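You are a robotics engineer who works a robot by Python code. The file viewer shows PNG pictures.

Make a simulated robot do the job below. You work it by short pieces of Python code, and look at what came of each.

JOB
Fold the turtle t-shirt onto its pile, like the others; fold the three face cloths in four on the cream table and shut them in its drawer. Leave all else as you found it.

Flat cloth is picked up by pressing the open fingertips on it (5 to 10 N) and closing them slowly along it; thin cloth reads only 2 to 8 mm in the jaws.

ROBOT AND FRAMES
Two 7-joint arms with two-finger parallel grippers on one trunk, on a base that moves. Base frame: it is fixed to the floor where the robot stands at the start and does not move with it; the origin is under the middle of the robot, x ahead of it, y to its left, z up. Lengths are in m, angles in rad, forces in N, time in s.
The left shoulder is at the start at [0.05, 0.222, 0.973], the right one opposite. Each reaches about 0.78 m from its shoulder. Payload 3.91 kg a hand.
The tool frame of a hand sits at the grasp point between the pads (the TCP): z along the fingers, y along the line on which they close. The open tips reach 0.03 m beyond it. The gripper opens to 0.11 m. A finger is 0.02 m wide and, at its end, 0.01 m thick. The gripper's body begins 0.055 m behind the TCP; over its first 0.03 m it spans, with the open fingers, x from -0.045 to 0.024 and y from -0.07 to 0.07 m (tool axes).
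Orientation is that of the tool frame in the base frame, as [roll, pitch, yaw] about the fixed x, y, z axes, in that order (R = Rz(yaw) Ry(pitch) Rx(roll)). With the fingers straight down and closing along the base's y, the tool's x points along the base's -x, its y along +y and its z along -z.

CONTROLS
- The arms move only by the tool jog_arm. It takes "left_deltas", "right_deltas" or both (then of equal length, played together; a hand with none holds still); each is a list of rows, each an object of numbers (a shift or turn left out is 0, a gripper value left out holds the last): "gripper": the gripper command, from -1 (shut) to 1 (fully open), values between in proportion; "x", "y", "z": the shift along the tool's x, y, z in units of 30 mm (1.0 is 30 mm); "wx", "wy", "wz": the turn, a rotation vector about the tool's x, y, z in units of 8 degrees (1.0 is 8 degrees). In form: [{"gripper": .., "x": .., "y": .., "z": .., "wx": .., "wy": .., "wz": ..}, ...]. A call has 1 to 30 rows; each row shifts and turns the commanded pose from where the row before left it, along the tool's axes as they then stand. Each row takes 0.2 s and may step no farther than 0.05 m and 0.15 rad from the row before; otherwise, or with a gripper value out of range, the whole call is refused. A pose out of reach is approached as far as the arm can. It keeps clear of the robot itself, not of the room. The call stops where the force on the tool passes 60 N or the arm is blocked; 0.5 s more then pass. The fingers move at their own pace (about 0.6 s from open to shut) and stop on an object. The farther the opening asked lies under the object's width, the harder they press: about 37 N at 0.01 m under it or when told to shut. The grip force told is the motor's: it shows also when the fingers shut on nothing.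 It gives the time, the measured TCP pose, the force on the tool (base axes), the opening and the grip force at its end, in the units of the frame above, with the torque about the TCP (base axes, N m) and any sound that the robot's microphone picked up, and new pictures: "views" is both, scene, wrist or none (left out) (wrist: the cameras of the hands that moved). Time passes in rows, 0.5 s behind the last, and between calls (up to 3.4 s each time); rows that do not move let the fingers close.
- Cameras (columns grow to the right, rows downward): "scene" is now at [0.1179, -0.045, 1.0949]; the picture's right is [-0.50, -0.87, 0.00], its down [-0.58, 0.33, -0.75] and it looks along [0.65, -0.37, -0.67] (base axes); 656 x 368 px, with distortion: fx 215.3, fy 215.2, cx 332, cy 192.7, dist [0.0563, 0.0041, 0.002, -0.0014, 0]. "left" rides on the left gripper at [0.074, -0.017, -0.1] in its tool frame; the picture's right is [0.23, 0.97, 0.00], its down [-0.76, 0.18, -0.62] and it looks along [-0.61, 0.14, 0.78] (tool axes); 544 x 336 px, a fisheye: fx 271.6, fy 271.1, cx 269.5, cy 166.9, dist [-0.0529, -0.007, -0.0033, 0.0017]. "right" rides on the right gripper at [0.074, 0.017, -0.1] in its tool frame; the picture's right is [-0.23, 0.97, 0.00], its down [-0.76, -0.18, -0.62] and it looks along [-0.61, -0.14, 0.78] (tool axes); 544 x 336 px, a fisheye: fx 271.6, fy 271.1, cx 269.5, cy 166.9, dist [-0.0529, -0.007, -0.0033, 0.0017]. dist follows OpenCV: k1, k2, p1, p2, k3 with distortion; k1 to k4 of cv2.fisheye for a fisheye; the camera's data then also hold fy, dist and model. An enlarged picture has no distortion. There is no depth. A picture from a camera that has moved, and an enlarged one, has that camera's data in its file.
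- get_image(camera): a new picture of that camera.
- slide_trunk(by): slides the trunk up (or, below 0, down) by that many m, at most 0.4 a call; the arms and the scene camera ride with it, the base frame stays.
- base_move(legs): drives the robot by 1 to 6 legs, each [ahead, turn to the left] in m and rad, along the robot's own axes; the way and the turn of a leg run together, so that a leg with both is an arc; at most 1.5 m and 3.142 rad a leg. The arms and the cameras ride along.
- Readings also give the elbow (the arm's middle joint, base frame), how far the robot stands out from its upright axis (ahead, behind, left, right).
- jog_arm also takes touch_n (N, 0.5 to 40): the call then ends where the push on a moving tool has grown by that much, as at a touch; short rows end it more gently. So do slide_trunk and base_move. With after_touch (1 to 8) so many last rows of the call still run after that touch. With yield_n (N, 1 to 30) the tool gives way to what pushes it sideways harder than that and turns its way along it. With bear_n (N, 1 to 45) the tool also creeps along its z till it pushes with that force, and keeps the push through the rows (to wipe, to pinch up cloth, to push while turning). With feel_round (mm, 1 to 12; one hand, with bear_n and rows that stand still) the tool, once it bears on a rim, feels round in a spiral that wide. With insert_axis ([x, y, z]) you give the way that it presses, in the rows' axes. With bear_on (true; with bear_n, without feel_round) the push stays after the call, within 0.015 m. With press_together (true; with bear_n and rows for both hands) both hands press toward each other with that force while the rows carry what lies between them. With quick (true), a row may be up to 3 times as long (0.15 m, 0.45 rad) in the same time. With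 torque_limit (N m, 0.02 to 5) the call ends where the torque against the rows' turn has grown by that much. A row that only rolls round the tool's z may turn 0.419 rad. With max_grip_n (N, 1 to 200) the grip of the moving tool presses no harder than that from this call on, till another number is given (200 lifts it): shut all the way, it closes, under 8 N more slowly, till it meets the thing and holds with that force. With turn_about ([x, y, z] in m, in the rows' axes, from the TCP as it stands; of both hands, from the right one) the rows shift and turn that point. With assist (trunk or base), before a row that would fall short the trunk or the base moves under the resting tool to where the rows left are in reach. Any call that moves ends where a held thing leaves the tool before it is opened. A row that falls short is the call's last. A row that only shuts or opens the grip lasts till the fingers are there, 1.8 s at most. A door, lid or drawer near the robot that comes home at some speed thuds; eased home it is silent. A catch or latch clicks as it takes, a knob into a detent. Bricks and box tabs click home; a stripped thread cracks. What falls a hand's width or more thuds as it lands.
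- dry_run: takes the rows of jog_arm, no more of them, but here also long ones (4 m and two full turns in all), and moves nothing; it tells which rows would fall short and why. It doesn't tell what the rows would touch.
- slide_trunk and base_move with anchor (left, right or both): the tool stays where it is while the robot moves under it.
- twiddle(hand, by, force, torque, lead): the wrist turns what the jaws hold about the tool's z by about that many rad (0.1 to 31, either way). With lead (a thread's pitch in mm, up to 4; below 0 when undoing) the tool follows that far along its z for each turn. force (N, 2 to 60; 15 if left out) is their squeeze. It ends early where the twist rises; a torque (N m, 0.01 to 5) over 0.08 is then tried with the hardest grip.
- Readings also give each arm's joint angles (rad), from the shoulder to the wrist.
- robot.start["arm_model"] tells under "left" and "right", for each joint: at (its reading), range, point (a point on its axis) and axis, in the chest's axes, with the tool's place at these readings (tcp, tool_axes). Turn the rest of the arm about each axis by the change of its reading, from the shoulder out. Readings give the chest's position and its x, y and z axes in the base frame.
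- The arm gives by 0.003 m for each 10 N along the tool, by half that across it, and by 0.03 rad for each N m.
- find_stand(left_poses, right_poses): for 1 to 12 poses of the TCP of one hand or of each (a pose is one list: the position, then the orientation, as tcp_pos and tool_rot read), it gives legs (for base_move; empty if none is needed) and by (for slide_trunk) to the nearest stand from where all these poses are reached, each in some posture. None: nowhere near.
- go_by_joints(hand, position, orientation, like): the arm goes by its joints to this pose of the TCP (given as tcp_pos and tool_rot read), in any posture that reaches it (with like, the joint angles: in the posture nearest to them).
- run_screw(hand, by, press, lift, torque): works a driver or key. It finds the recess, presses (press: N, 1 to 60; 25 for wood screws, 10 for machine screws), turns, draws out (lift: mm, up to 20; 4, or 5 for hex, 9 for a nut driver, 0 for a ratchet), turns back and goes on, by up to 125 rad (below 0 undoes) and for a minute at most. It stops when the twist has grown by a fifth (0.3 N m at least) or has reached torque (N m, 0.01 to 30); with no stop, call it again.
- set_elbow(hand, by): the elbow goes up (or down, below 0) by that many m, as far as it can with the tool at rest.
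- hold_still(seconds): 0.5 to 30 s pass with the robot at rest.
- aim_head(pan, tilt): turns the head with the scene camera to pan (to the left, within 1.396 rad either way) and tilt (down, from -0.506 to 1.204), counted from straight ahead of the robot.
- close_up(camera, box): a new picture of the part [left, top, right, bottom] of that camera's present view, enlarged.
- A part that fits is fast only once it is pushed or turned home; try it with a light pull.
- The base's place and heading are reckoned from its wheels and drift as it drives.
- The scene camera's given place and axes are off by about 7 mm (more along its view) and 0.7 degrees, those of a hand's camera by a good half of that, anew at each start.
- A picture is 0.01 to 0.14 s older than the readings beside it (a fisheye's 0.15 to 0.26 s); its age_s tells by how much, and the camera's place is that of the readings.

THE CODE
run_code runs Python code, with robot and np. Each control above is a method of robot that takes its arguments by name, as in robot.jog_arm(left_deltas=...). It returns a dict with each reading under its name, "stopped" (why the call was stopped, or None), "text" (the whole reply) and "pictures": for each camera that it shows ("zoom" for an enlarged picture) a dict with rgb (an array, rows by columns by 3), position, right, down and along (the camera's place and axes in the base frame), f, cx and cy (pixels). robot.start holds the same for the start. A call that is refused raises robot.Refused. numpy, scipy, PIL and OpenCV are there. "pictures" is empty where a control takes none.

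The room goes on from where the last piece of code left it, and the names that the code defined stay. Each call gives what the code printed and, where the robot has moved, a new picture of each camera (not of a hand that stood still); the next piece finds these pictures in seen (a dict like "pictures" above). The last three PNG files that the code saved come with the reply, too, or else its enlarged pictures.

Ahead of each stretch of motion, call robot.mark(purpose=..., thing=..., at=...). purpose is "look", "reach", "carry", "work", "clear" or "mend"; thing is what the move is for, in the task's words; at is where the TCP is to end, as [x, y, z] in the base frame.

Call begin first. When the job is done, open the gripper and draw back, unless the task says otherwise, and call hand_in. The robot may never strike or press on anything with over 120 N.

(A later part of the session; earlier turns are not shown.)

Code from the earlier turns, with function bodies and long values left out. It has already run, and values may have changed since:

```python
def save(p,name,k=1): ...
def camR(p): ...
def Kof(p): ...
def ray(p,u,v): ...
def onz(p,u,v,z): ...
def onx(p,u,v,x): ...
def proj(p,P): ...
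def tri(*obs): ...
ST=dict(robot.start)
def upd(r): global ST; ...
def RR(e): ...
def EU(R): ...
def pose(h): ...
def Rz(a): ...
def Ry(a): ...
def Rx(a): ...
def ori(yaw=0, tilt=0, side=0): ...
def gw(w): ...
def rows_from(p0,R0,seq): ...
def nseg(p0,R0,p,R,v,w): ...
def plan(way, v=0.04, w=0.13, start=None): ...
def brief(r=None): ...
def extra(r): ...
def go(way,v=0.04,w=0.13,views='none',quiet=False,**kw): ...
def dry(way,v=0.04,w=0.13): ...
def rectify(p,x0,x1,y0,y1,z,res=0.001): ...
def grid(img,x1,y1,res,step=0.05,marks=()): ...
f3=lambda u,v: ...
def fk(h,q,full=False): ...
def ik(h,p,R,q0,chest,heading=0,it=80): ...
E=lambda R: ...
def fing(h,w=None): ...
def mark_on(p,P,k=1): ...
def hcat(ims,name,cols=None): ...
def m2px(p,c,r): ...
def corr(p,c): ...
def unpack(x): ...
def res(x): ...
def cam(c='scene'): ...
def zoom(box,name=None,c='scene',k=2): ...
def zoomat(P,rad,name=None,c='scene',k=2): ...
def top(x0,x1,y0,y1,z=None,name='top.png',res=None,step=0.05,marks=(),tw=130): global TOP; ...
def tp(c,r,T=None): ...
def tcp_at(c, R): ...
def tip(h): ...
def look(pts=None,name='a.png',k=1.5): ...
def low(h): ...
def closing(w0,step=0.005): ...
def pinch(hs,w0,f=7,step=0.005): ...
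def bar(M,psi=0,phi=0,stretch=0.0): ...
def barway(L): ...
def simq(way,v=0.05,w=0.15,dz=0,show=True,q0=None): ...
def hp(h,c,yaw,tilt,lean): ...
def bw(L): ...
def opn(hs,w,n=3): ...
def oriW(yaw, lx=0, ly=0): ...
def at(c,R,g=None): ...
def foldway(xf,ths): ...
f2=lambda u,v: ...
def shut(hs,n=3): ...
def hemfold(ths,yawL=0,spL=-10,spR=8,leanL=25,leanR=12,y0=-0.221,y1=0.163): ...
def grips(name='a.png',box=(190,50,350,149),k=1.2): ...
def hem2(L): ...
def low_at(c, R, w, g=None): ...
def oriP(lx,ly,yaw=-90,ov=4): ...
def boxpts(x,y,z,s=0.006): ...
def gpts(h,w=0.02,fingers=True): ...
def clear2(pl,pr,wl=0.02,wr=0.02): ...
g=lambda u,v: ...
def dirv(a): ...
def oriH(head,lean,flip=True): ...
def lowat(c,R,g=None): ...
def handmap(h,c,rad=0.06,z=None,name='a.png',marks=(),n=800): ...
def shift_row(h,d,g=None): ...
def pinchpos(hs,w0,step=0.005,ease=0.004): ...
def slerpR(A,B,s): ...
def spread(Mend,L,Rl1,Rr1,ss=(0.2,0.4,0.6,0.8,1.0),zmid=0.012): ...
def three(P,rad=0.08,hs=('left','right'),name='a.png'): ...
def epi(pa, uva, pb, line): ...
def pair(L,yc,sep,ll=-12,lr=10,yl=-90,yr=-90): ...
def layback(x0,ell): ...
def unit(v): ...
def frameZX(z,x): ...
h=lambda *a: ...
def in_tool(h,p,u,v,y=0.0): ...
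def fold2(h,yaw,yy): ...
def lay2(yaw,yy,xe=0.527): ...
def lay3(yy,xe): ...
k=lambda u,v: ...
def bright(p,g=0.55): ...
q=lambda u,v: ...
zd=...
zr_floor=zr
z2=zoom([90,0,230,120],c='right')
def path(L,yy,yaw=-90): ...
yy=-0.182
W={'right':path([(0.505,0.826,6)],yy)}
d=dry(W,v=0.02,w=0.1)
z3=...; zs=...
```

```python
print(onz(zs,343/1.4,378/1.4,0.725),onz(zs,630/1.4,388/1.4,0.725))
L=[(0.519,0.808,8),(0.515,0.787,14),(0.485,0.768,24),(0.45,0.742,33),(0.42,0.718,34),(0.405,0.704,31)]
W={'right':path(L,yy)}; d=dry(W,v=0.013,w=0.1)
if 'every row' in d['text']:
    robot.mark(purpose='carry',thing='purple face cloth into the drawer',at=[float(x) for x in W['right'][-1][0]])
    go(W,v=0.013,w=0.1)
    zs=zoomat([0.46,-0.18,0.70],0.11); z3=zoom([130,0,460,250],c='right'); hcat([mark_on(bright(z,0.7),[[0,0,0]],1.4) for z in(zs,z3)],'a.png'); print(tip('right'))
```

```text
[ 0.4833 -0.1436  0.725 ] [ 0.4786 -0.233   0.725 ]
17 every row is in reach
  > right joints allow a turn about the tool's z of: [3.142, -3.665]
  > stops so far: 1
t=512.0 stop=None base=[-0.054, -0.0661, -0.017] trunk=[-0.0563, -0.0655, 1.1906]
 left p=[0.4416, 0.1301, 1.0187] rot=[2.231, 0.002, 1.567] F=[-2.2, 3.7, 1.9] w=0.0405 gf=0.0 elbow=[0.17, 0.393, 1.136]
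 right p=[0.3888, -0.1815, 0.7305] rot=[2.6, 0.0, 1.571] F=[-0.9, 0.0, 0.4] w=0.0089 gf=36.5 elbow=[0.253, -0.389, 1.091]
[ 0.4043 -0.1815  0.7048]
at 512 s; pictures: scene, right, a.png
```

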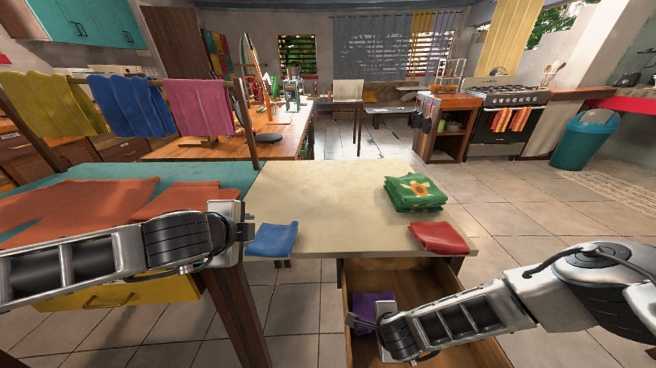

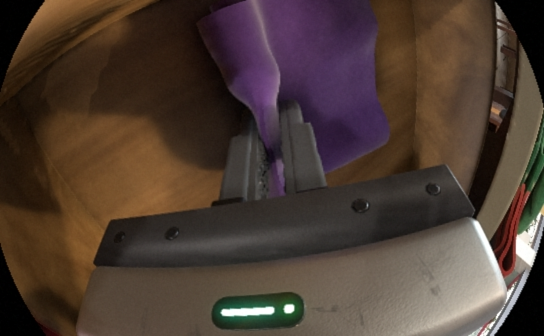

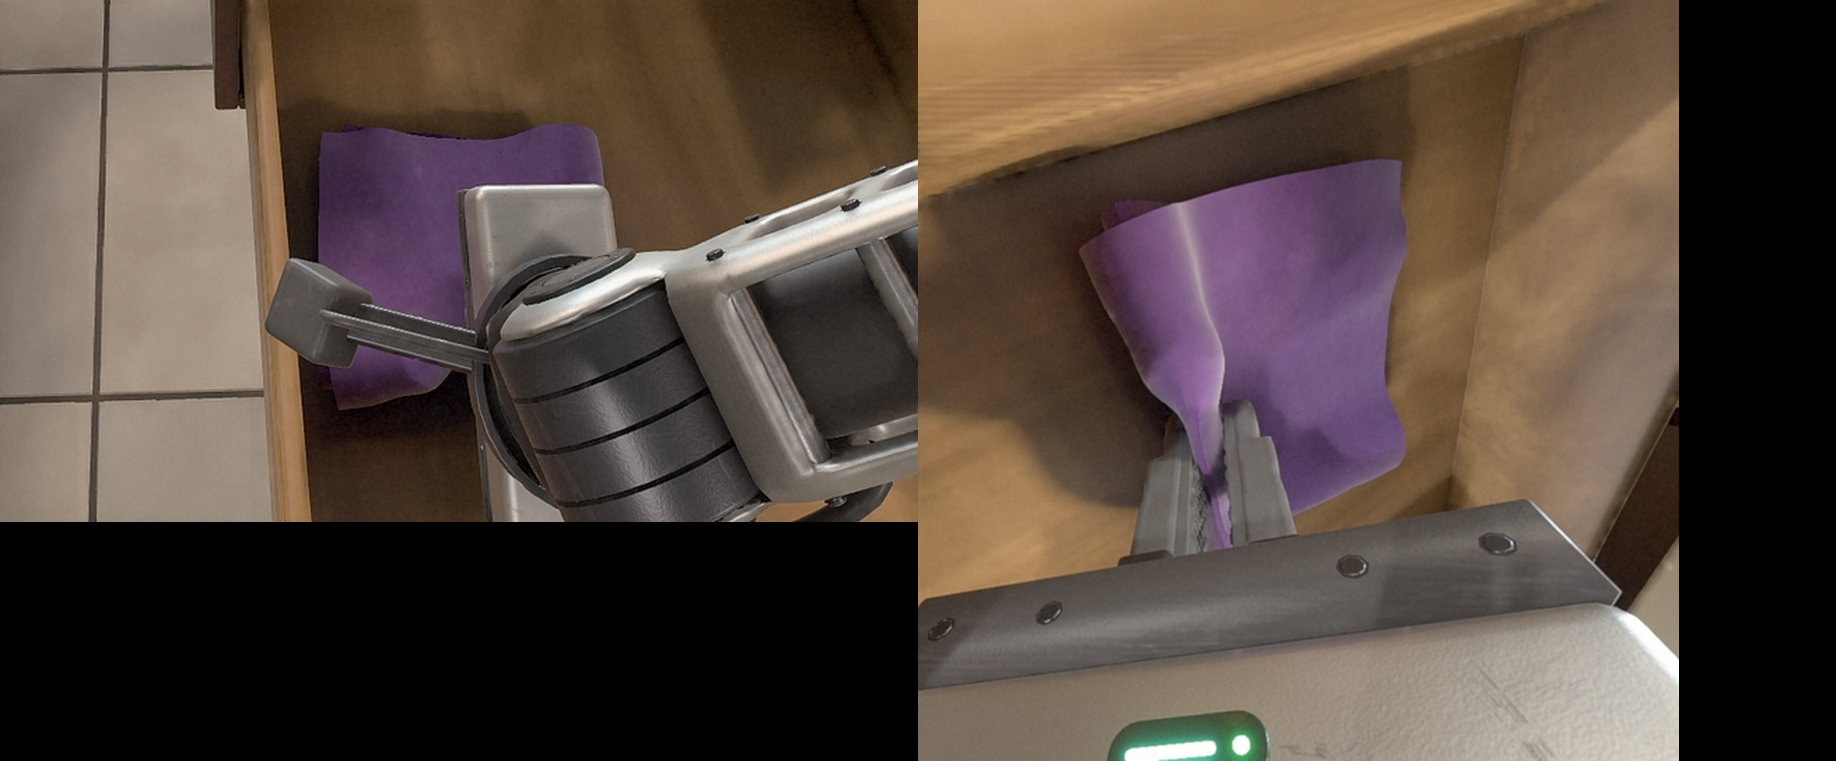

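```python
for zf in(0.66,0.67,0.68,0.69): print(zf,onz(z3,(1525-918)/1.4,33/1.4,zf),onz(z3,(1450-918)/1.4,480/1.4,zf))
Rg=oriW(-90,50,0)
W={'right':path([(0.388,0.722,23),(0.382,0.765,20)],yy)+[at([0.40,-0.25,0.85],oriW(-90,32,0),gw(0.05)),at([0.485,-0.395,0.866],Rg)]}
d=dry(W,v=[0.01,0.02,0.03,0.035])
if 'every row' in d['text']:
    robot.mark(purpose='clear',thing='purple face cloth',at=[float(x) for x in W['right'][1][0]])
    opn(['right'],0.03,3)
    robot.mark(purpose='reach',thing='red face cloth',at=[float(x) for x in W['right'][-1][0]])
    go(W,v=[0.01,0.02,0.03,0.035])
    zs=zoomat([0.46,-0.18,0.69],0.11); z3=zoomat([0.54,-0.385,0.845],0.07,c='right'); hcat([mark_on(bright(z,0.7),[[0,0,0]],1.4) for z in(zs,z3)],'a.png'); print(tip('right'))
```

```text
0.66 [ 0.6359 -0.0948  0.66  ] [ 0.6377 -0.3671  0.66  ]
0.67 [ 0.6184 -0.0956  0.67  ] [ 0.6202 -0.3515  0.67  ]
0.68 [ 0.601  -0.0965  0.68  ] [ 0.6026 -0.336   0.68  ]
0.69 [ 0.5836 -0.0973  0.69  ] [ 0.5851 -0.3205  0.69  ]
15 every row is in reach
  > right joints allow a turn about the tool's z of: [4.712, -2.793]
  > stops so far: 1
t=516.5 stop=None base=[-0.054, -0.0661, -0.017] trunk=[-0.0562, -0.0654, 1.1906]
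 left p=[0.4417, 0.1303, 1.0187] rot=[2.231, 0.003, 1.567] F=[-1.8, 2.3, 2.0] w=0.0405 gf=0.1 elbow=[0.17, 0.393, 1.136]
 right p=[0.4623, -0.3947, 0.8855] rot=[2.271, 0.004, 1.569] F=[-3.2, 0.2, 2.6] w=0.0500 gf=0.2 elbow=[0.114, -0.554, 1.137]
[ 0.4852 -0.3948  0.8662]
at 517 s; pictures: scene, right, a.png
```

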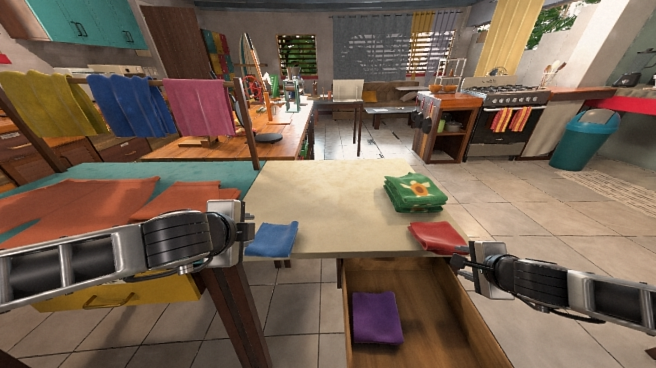

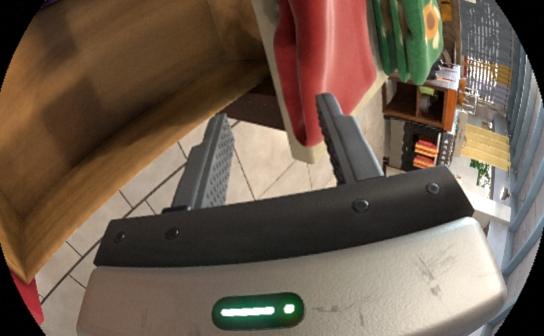

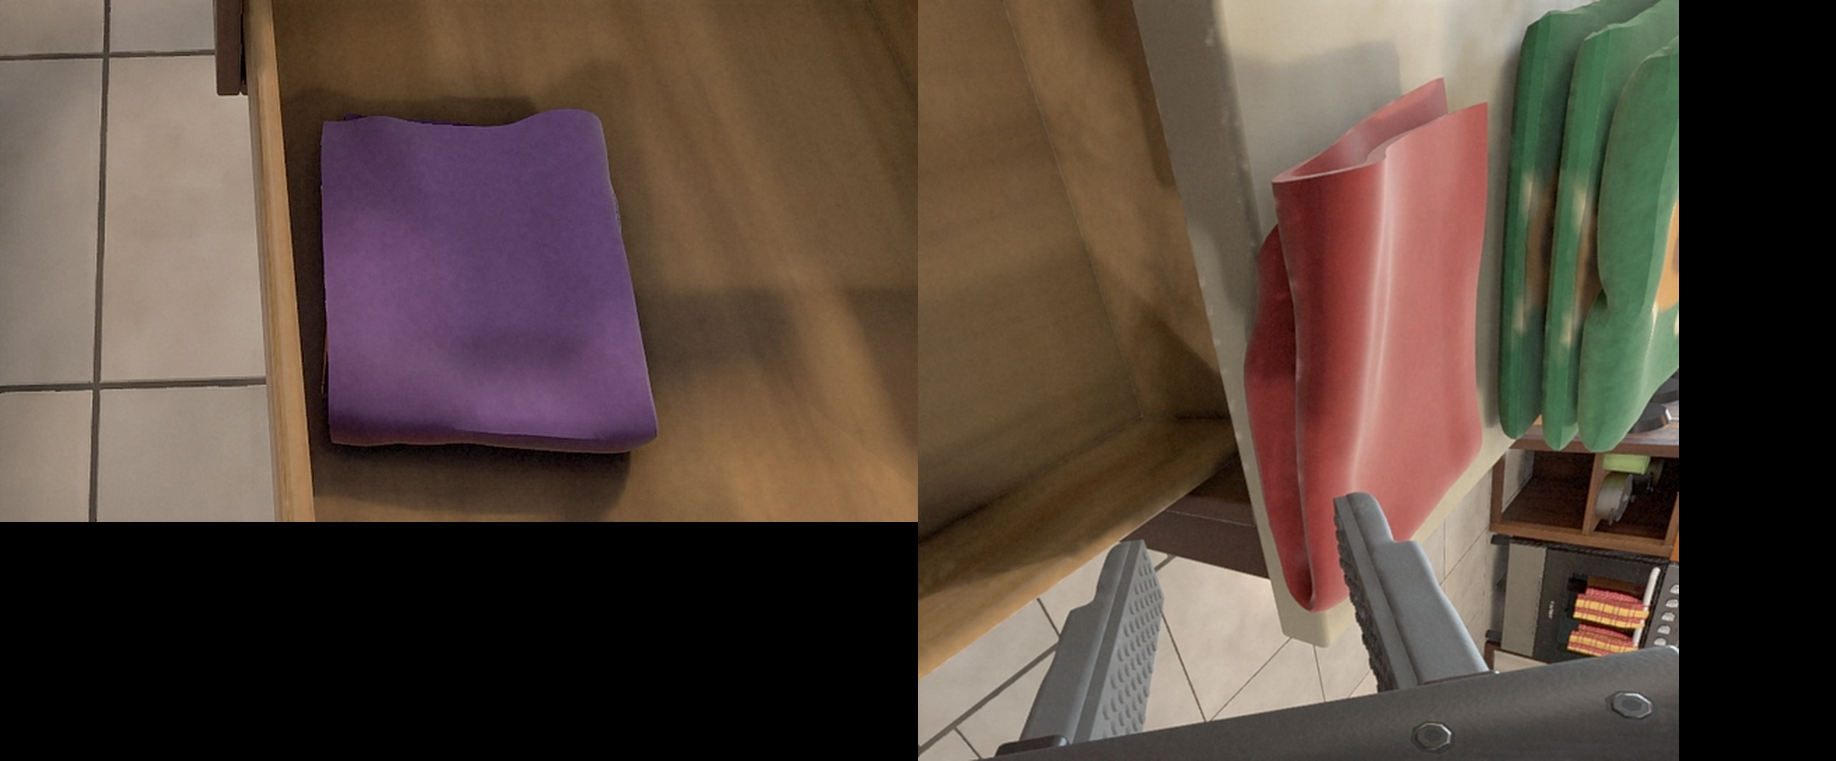

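```python
m=lambda u,v:((u-918)/1.4,v/1.4)
for uv in[(1257,275),(1245,370),(1250,440),(1265,520),(1290,595)]: print('low',onx(z3,*m(*uv),0.535),onx(z3,*m(*uv),0.525))
for uv in[(1273,182),(1295,330),(1297,420),(1305,540)]: print('mid',onz(z3,*m(*uv),0.85))
for uv in[(1385,160),(1380,300),(1360,450)]: print('top',onx(z3,*m(*uv),0.55))
for uv in[(1190,240),(1240,440),(1283,630)]: print('edge',onz(z3,*m(*uv),0.818))
zs=zoomat([0.56,-0.38,0.85],0.07,'a.png'); top(0.36,0.62,-0.43,-0.07,z=0.692,step=0.02)
```

```text
low [ 0.535  -0.3404  0.8455] [ 0.525  -0.3391  0.8535]
low [ 0.535  -0.3648  0.8341] [ 0.525  -0.3618  0.8429]
low [ 0.535  -0.3875  0.8299] [ 0.525  -0.3829  0.839 ]
low [ 0.535  -0.4185  0.8288] [ 0.525  -0.4118  0.838 ]
low [ 0.535  -0.4526  0.8335] [ 0.525  -0.4435  0.8424]
mid [ 0.5423 -0.322   0.85  ]
mid [ 0.5424 -0.3566  0.85  ]
mid [ 0.5366 -0.3809  0.85  ]
mid [ 0.5302 -0.421   0.85  ]
top [ 0.55   -0.3242  0.8775]
top [ 0.55   -0.3531  0.874 ]
top [ 0.55   -0.3958  0.8635]
edge [ 0.5408 -0.3295  0.818 ]
edge [ 0.5427 -0.3912  0.818 ]
edge [ 0.5426 -0.4819  0.818 ]
top: x=0.6200-row*0.000277, y=-0.0700-col*0.000277
at 517 s; pictures: a.png, top.png
```

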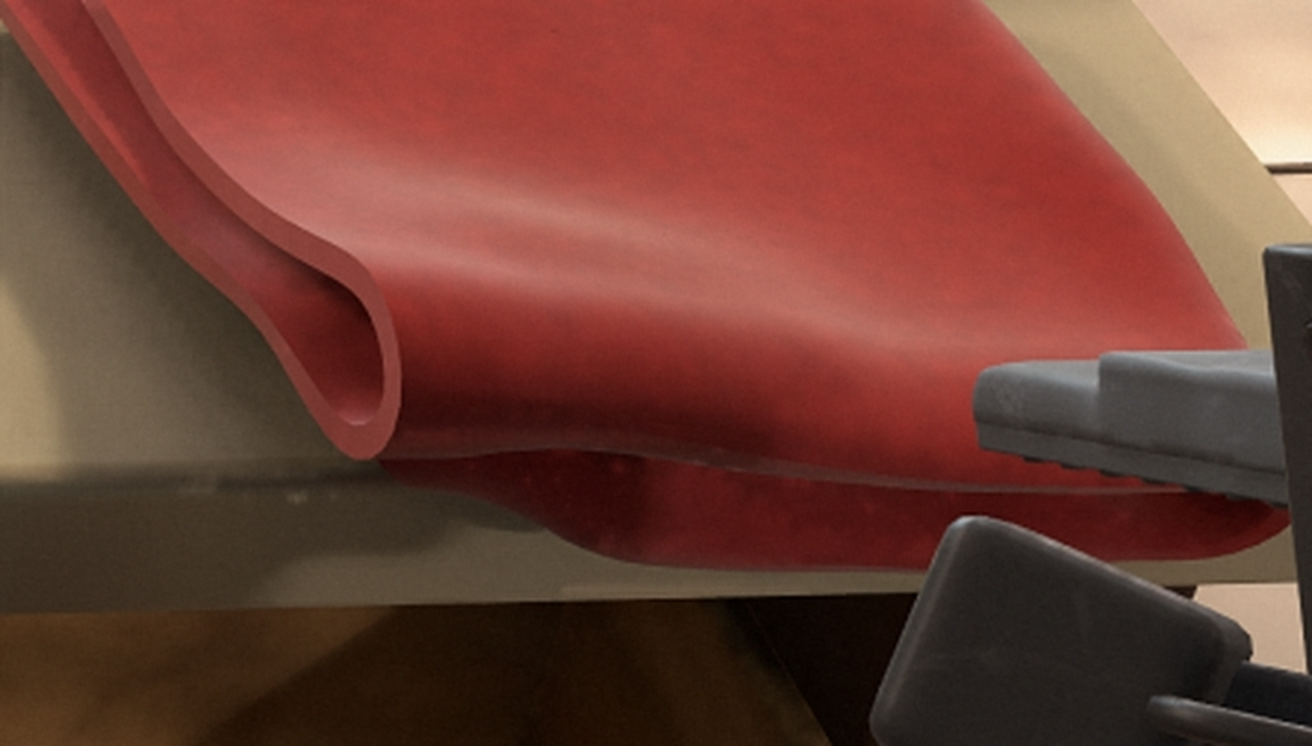

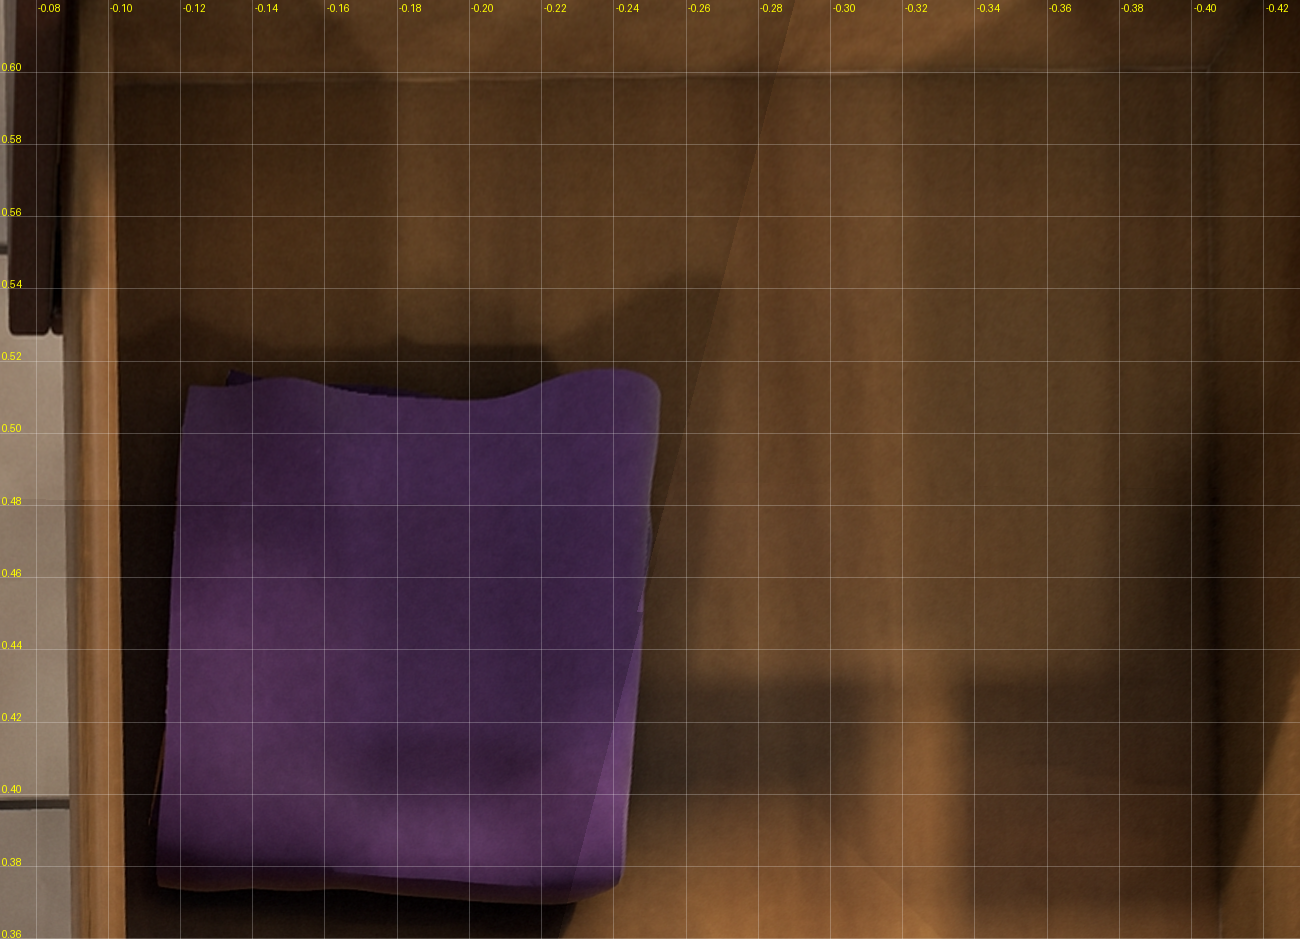

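```python
Rg=oriW(-90,55,0); yy=-0.396
W={'right':[at([0.522,yy,0.847],Rg,gw(0.066)),at([0.556,yy,0.848],Rg),at([0.5565,yy,0.862],Rg),at([0.5535,yy,0.857],Rg,gw(0.048))]}
d=dry(W,v=[0.015,0.012,0.007,0.004])
if 'every row' in d['text']:
    robot.mark(purpose='reach',thing='red face cloth',at=[float(x) for x in W['right'][-1][0]])
    go(W,v=[0.015,0.012,0.007,0.004]); save(zoom((170,0,400,190),c='right'),'a.png',1.6)
```

```text
11 every row is in reach
  > right joints allow a turn about the tool's z of: [4.887, -2.618]
  > stops so far: 1
t=519.1 stop=None base=[-0.054, -0.0661, -0.017] trunk=[-0.0563, -0.0656, 1.1905]
 left p=[0.4416, 0.13, 1.0188] rot=[2.231, 0.002, 1.567] F=[-3.3, 3.2, 3.3] w=0.0405 gf=0.1 elbow=[0.17, 0.393, 1.136]
 right p=[0.529, -0.3964, 0.8737] rot=[2.182, -0.004, 1.573] F=[-2.3, 0.1, 0.9] w=0.0478 gf=0.0 elbow=[0.108, -0.504, 1.022]
at 519 s; pictures: scene, right, a.png
```

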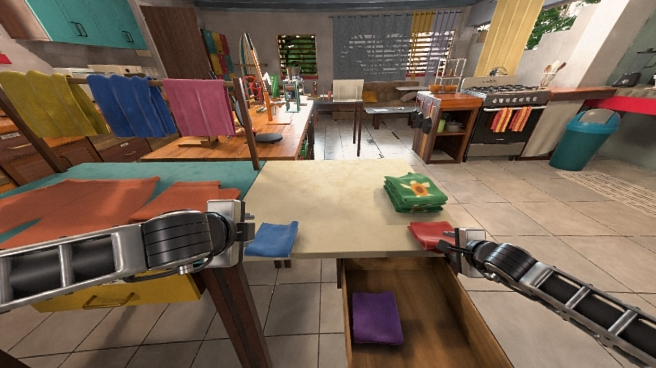

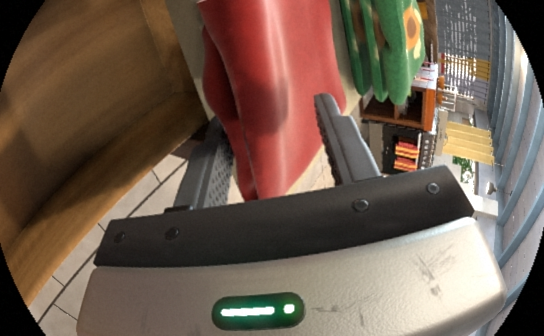

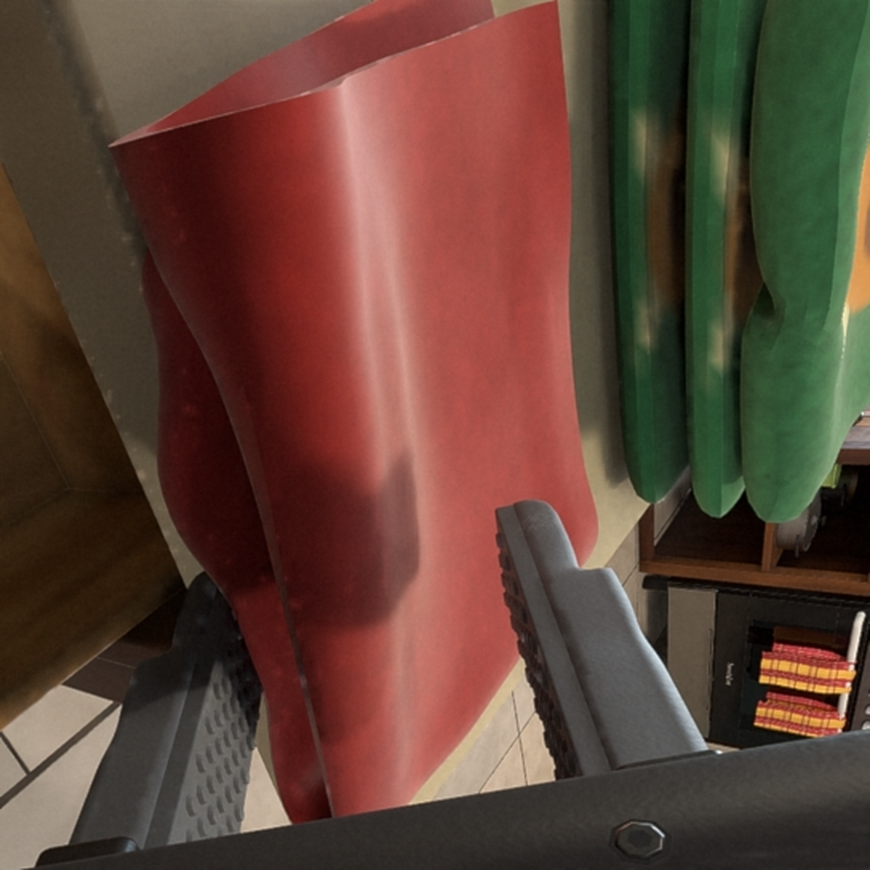

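```python
shut(['right'],4); brief()
W={'right':[at([0.54,-0.394,0.895],oriW(-90,53,0)),at([0.505,-0.375,0.94],oriW(-90,42,0)),at([0.465,-0.345,0.93],oriW(-90,22,0)),at([0.475,-0.335,0.875],oriW(-90,6,0))]}
d=dry(W,v=0.018,w=0.1)
if 'every row' in d['text'] and ST['right_width']>0.0075:
    robot.mark(purpose='carry',thing='red face cloth into the drawer',at=[0.405,-0.335,0.73])
    go(W,v=0.018,w=0.1); upd(robot.hold_still(seconds=1))
    zs=zoomat([0.475,-0.33,0.81],0.09); z3=zoom([130,0,400,220],c='right'); hcat([mark_on(bright(z,0.7),[[0,0,0]],1.4) for z in(zs,z3)],'a.png'); print(tip('right'))
```

```text
t=520.5 stop=None base=[-0.054, -0.0661, -0.017] trunk=[-0.0563, -0.0656, 1.1905]
 left p=[0.4416, 0.1301, 1.0187] rot=[2.231, 0.002, 1.567] F=[-3.3, 3.1, 3.3] w=0.0405 gf=0.1 elbow=[0.17, 0.393, 1.136]
 right p=[0.5292, -0.3964, 0.8737] rot=[2.182, -0.004, 1.573] F=[-2.1, 0.0, 1.0] w=0.0097 gf=37.8 elbow=[0.108, -0.504, 1.022]
15 every row is in reach
  > right joints allow a turn about the tool's z of: [4.363, -1.92]
  > stops so far: 1
t=524.1 stop=None base=[-0.054, -0.0661, -0.017] trunk=[-0.0563, -0.0656, 1.1905]
 left p=[0.4416, 0.1299, 1.0188] rot=[2.231, 0.002, 1.567] F=[-3.3, 2.6, 3.6] w=0.0405 gf=0.0 elbow=[0.17, 0.393, 1.136]
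 right p=[0.4719, -0.3346, 0.9048] rot=[3.039, 0.003, 1.569] F=[-0.8, 0.4, -1.3] w=0.0092 gf=36.3 elbow=[0.196, -0.463, 1.063]
[ 0.475  -0.3347  0.8751]
at 525 s; pictures: scene, right, a.png
```

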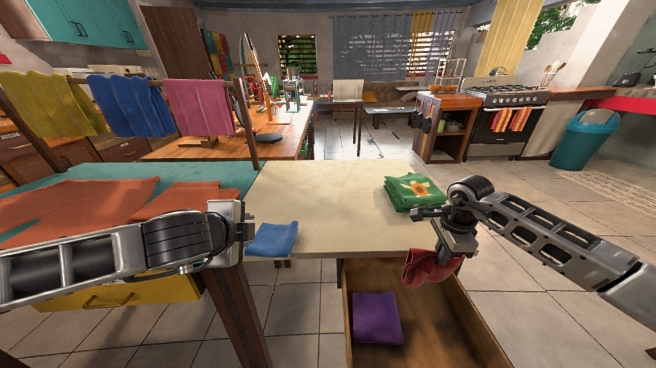

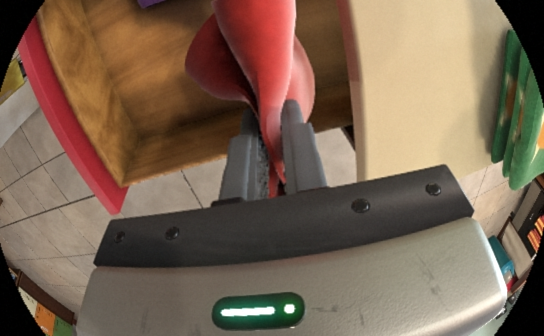

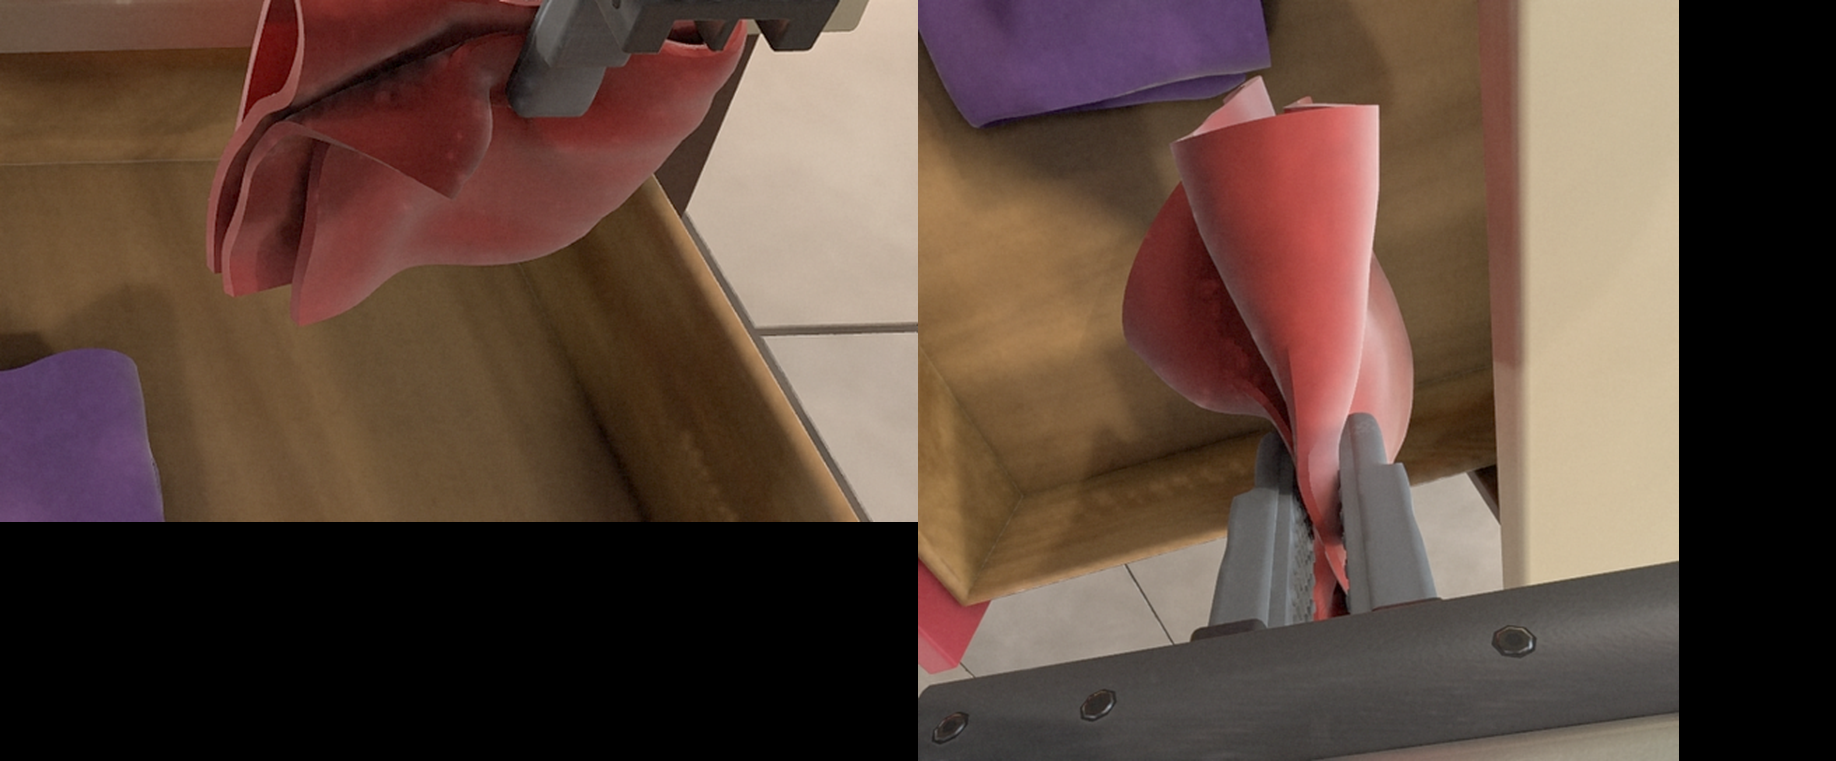

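```python
zs=zoom([392,235,482,295]); save(bright(zs,0.7),'a.png',2); z3=zoom([170,0,340,150],c='right'); save(bright(z3,0.75),'b.png',1.8)
```

```text
at 525 s; pictures: a.png, b.png
```

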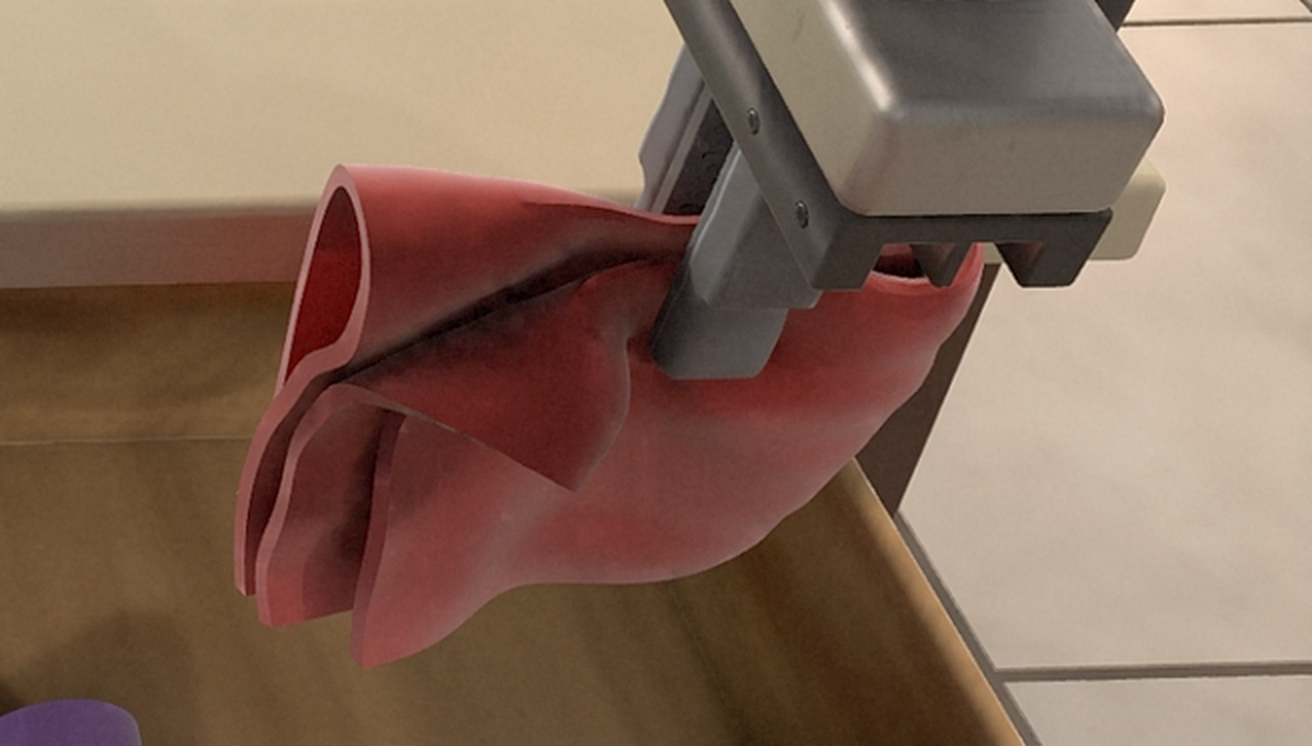

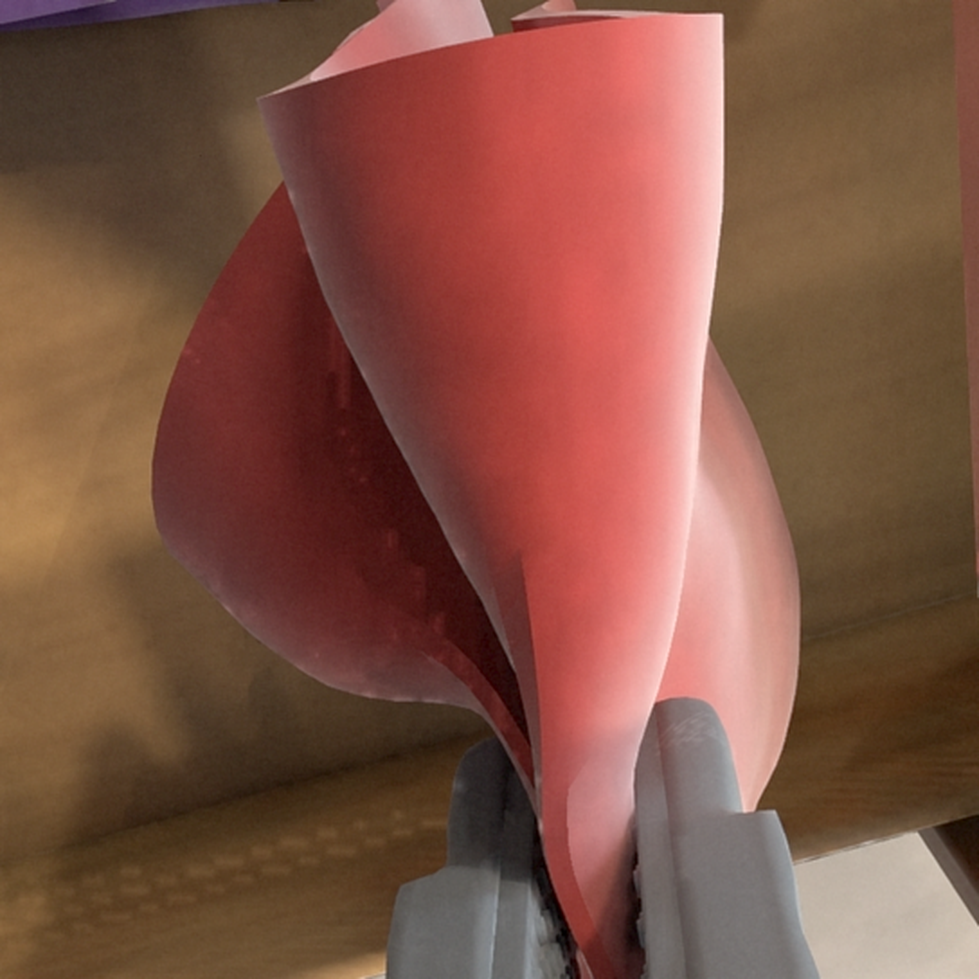

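```python
print(tri((zs,575/2,490/2),(z3,156/1.8,515/1.8)))
print(epi(zs,(575/2,490/2),z3,[(u/1.8,v/1.8) for u,v in[(280,185),(200,310),(160,420),(155,515),(220,610),(330,690),(450,705)]]))
print('fold at edge',onx(zs,340/2,388/2,0.465),'bottom',onx(zs,365/2,665/2,0.462),onx(zs,240/2,590/2,0.48),onx(zs,700/2,570/2,0.49))
pr=cam('right'); zf=zoom([0,0,200,240],c='right'); save(bright(zf,0.75),'a.png',1.6)
print('panel top inner',onz(pr,38,22,0.81),onz(pr,124,187,0.81),onz(pr,122,212,0.81), 'wall',onz(pr,124,187,0.79),onz(pr,225,157,0.79))
```

```text
(array([ 0.4369, -0.2942,  0.8742]), [0.0025, 0.0025])
(array([ 0.4384, -0.2979,  0.8722]), np.float64(0.2))
fold at edge [ 0.465  -0.2597  0.8714] bottom [ 0.462  -0.2793  0.7841] [ 0.48   -0.2562  0.7863] [ 0.49   -0.3674  0.7778]
panel top inner [ 0.3027 -0.1971  0.81  ] [ 0.3082 -0.3968  0.81  ] [ 0.282  -0.4292  0.81  ] wall [ 0.2916 -0.4103  0.79  ] [ 0.4187 -0.4091  0.79  ]
at 525 s; pictures: a.png
```

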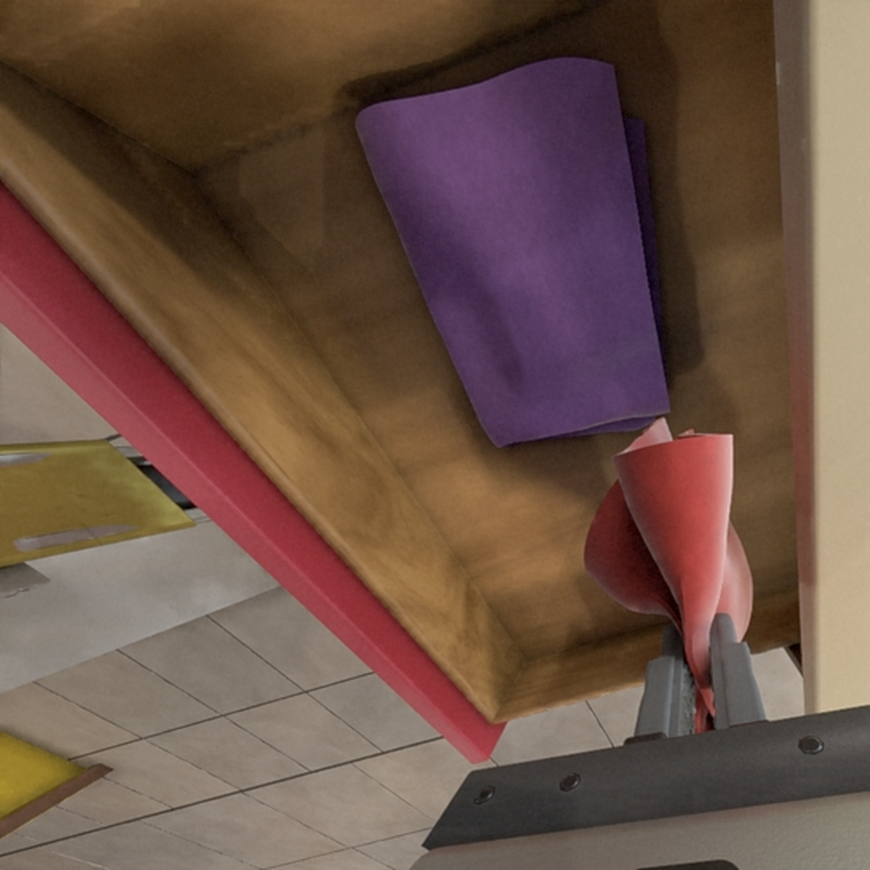

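```python
f1=onz(zf,193/1.6,172/1.6,0.678); f2_=onz(zf,525/1.6,658/1.6,0.678); print(f1,f2_)
print('wall top',onx(zf,497/1.6,721/1.6,f2_[0]-0.003),onx(zf,0,65/1.6,f1[0]))
for zz in(0.80,0.81): print('panel',zz,onz(zf,0,183/1.6,zz),onz(zf,490/1.6,719/1.6,zz),onz(zf,0,250/1.6,zz),onz(zf,480/1.6,760/1.6,zz))
yy=-0.334
W={'right':[at([0.38,yy,0.858],oriW(-84,3,0)),at([0.292,yy,0.85],oriW(-80,0,0))]}
d=dry(W,v=0.02)
def away(yy): return [at([x,yy,z],oriW(yw,l,0)) for x,z,l,yw in[(0.305,0.783,-5,-85),(0.335,0.766,-15,-89),(0.365,0.741,-25,-89),(0.39,0.718,-29,-89),(0.402,0.704,-27,-89)]]
print(simq({'right':W['right']+[at([0.292,yy,0.792],oriW(-80,0,0))]+away(yy)},dz=-0.058,show=False))
```

```text
[ 0.2786 -0.1     0.678 ] [ 0.2797 -0.4108  0.678 ]
wall top [ 0.2767 -0.4201  0.7718] [ 0.2786 -0.1026  0.7454]
panel 0.8 [ 0.2921 -0.15    0.8   ] [ 0.2964 -0.3978  0.8   ] [ 0.2739 -0.1598  0.8   ] [ 0.2611 -0.4363  0.8   ]
panel 0.81 [ 0.3007 -0.1553  0.81  ] [ 0.3048 -0.3913  0.81  ] [ 0.2835 -0.1647  0.81  ] [ 0.2712 -0.428   0.81  ]
10 every row is in reach
0.00012999414039132539
at 525 s; pictures: scene
```

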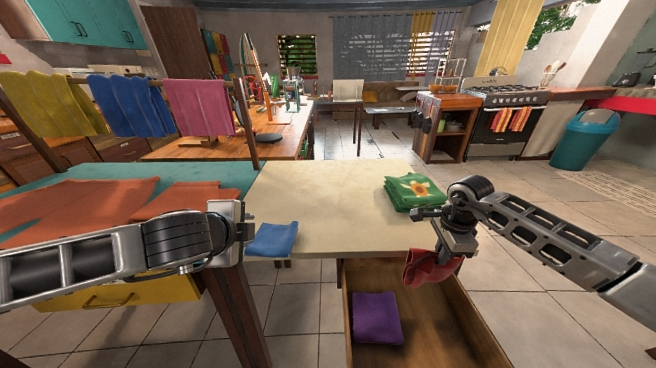

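```python
robot.mark(purpose='mend',thing='undo the dog-ear of the red face cloth',at=[0.292,yy,0.822])
go(W,v=0.02); za=zoom([150,0,400,200],c='right')
r=upd(robot.slide_trunk(by=-0.058)); extra(r); brief(r)
zb=zoom([150,0,400,200],c='right'); hcat([mark_on(bright(z,0.75),[[0,0,0]],1.4) for z in(za,zb)],'a.png'); print(tip('right'))
```

```text
> right joints allow a turn about the tool's z of: [4.189, -2.094]
  > stops so far: 1
t=527.7 stop=None base=[-0.054, -0.0661, -0.017] trunk=[-0.0562, -0.0656, 1.1905]
 left p=[0.4417, 0.1301, 1.0187] rot=[2.231, 0.002, 1.567] F=[-2.1, 2.4, 3.7] w=0.0405 gf=0.1 elbow=[0.17, 0.393, 1.136]
 right p=[0.2918, -0.3342, 0.8801] rot=[-3.141, -0.009, 1.742] F=[-1.8, 1.6, -0.6] w=0.0092 gf=36.2 elbow=[0.091, -0.543, 1.072]
  > stops so far: 1
t=529.3 stop=None base=[-0.054, -0.0661, -0.017] trunk=[-0.0563, -0.0656, 1.1324]
 left p=[0.4414, 0.1297, 0.9619] rot=[2.231, 0.002, 1.567] F=[-1.7, 3.0, 3.8] w=0.0405 gf=0.0 elbow=[0.17, 0.393, 1.079]
 right p=[0.2922, -0.3339, 0.8224] rot=[3.14, 0.0, 1.745] F=[-0.7, 1.5, -0.4] w=0.0092 gf=36.3 elbow=[0.091, -0.541, 1.011]
[ 0.2922 -0.3339  0.7924]
at 529 s; pictures: scene, right, left, a.png
```

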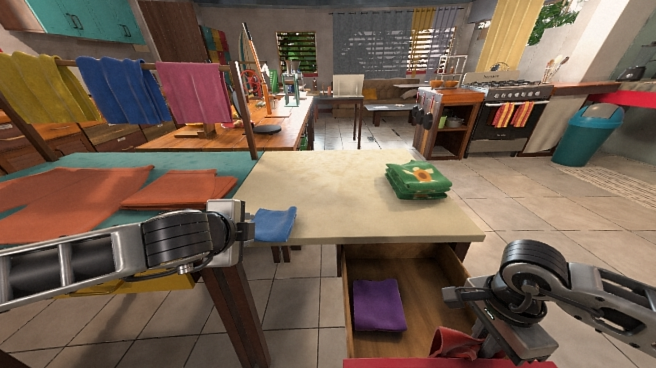

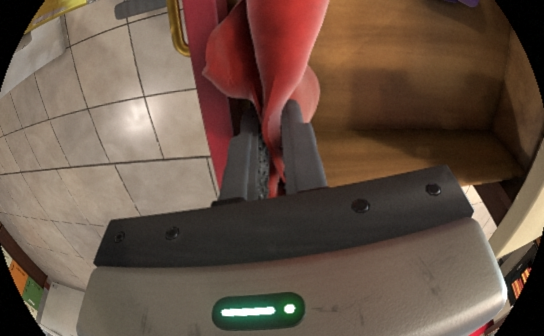

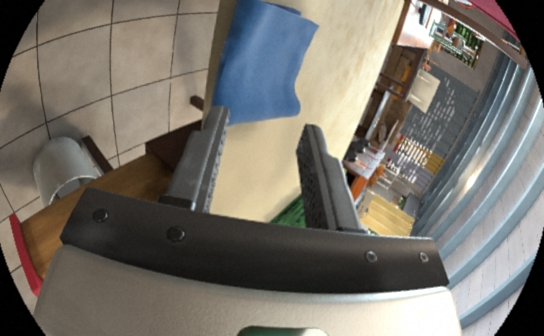

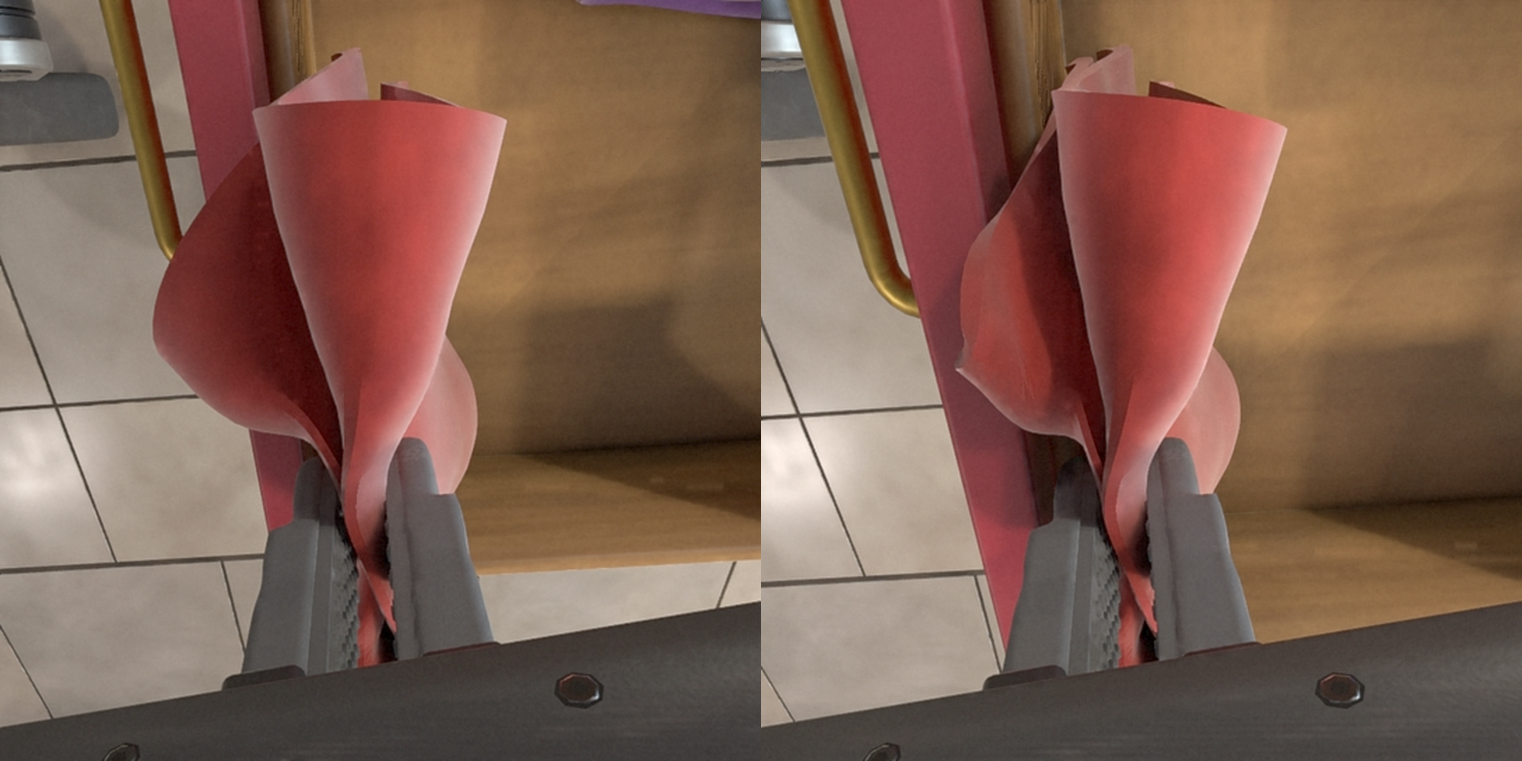

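```python
W={'right':[at([0.2965,-0.339,0.767],oriW(-76,0,0))]}
d=dry(W,v=0.008)
r=go(W,v=0.008,touch_n=8); print(tip('right'))
zb=zoom([150,0,400,200],c='right'); zs=zoom([400,300,520,368]); hcat([mark_on(bright(z,0.75),[[0,0,0]],1.4) for z in(zs,zb)],'a.png')
```

```text
4 every row is in reach
  > right joints allow a turn about the tool's z of: [4.189, -2.094]
  > stops so far: 1
  > stopped in row 3 (right hand): the force on the tool changed by as much as was asked; the commanded pose now lies on the row's line, as far along as the tool got
t=530.7 stop=stopped in row 3 (right hand): the force on the tool changed by as much as was asked; the commanded pose now lies on the row's line, as far along as the tool got base=[-0.054, -0.0661, -0.017] trunk=[-0.0563, -0.0655, 1.1323]
 left p=[0.4414, 0.1299, 0.9611] rot=[2.231, 0.002, 1.567] F=[-1.6, 3.5, 3.5] w=0.0405 gf=0.2 elbow=[0.17, 0.393, 1.078]
 right p=[0.2945, -0.3359, 0.8101] rot=[3.138, -0.005, 1.775] F=[-1.2, 0.9, 1.1] w=0.0092 gf=36.2 elbow=[0.09, -0.541, 1.008]
[ 0.2946 -0.3357  0.7801]
at 531 s; pictures: scene, right, a.png
```

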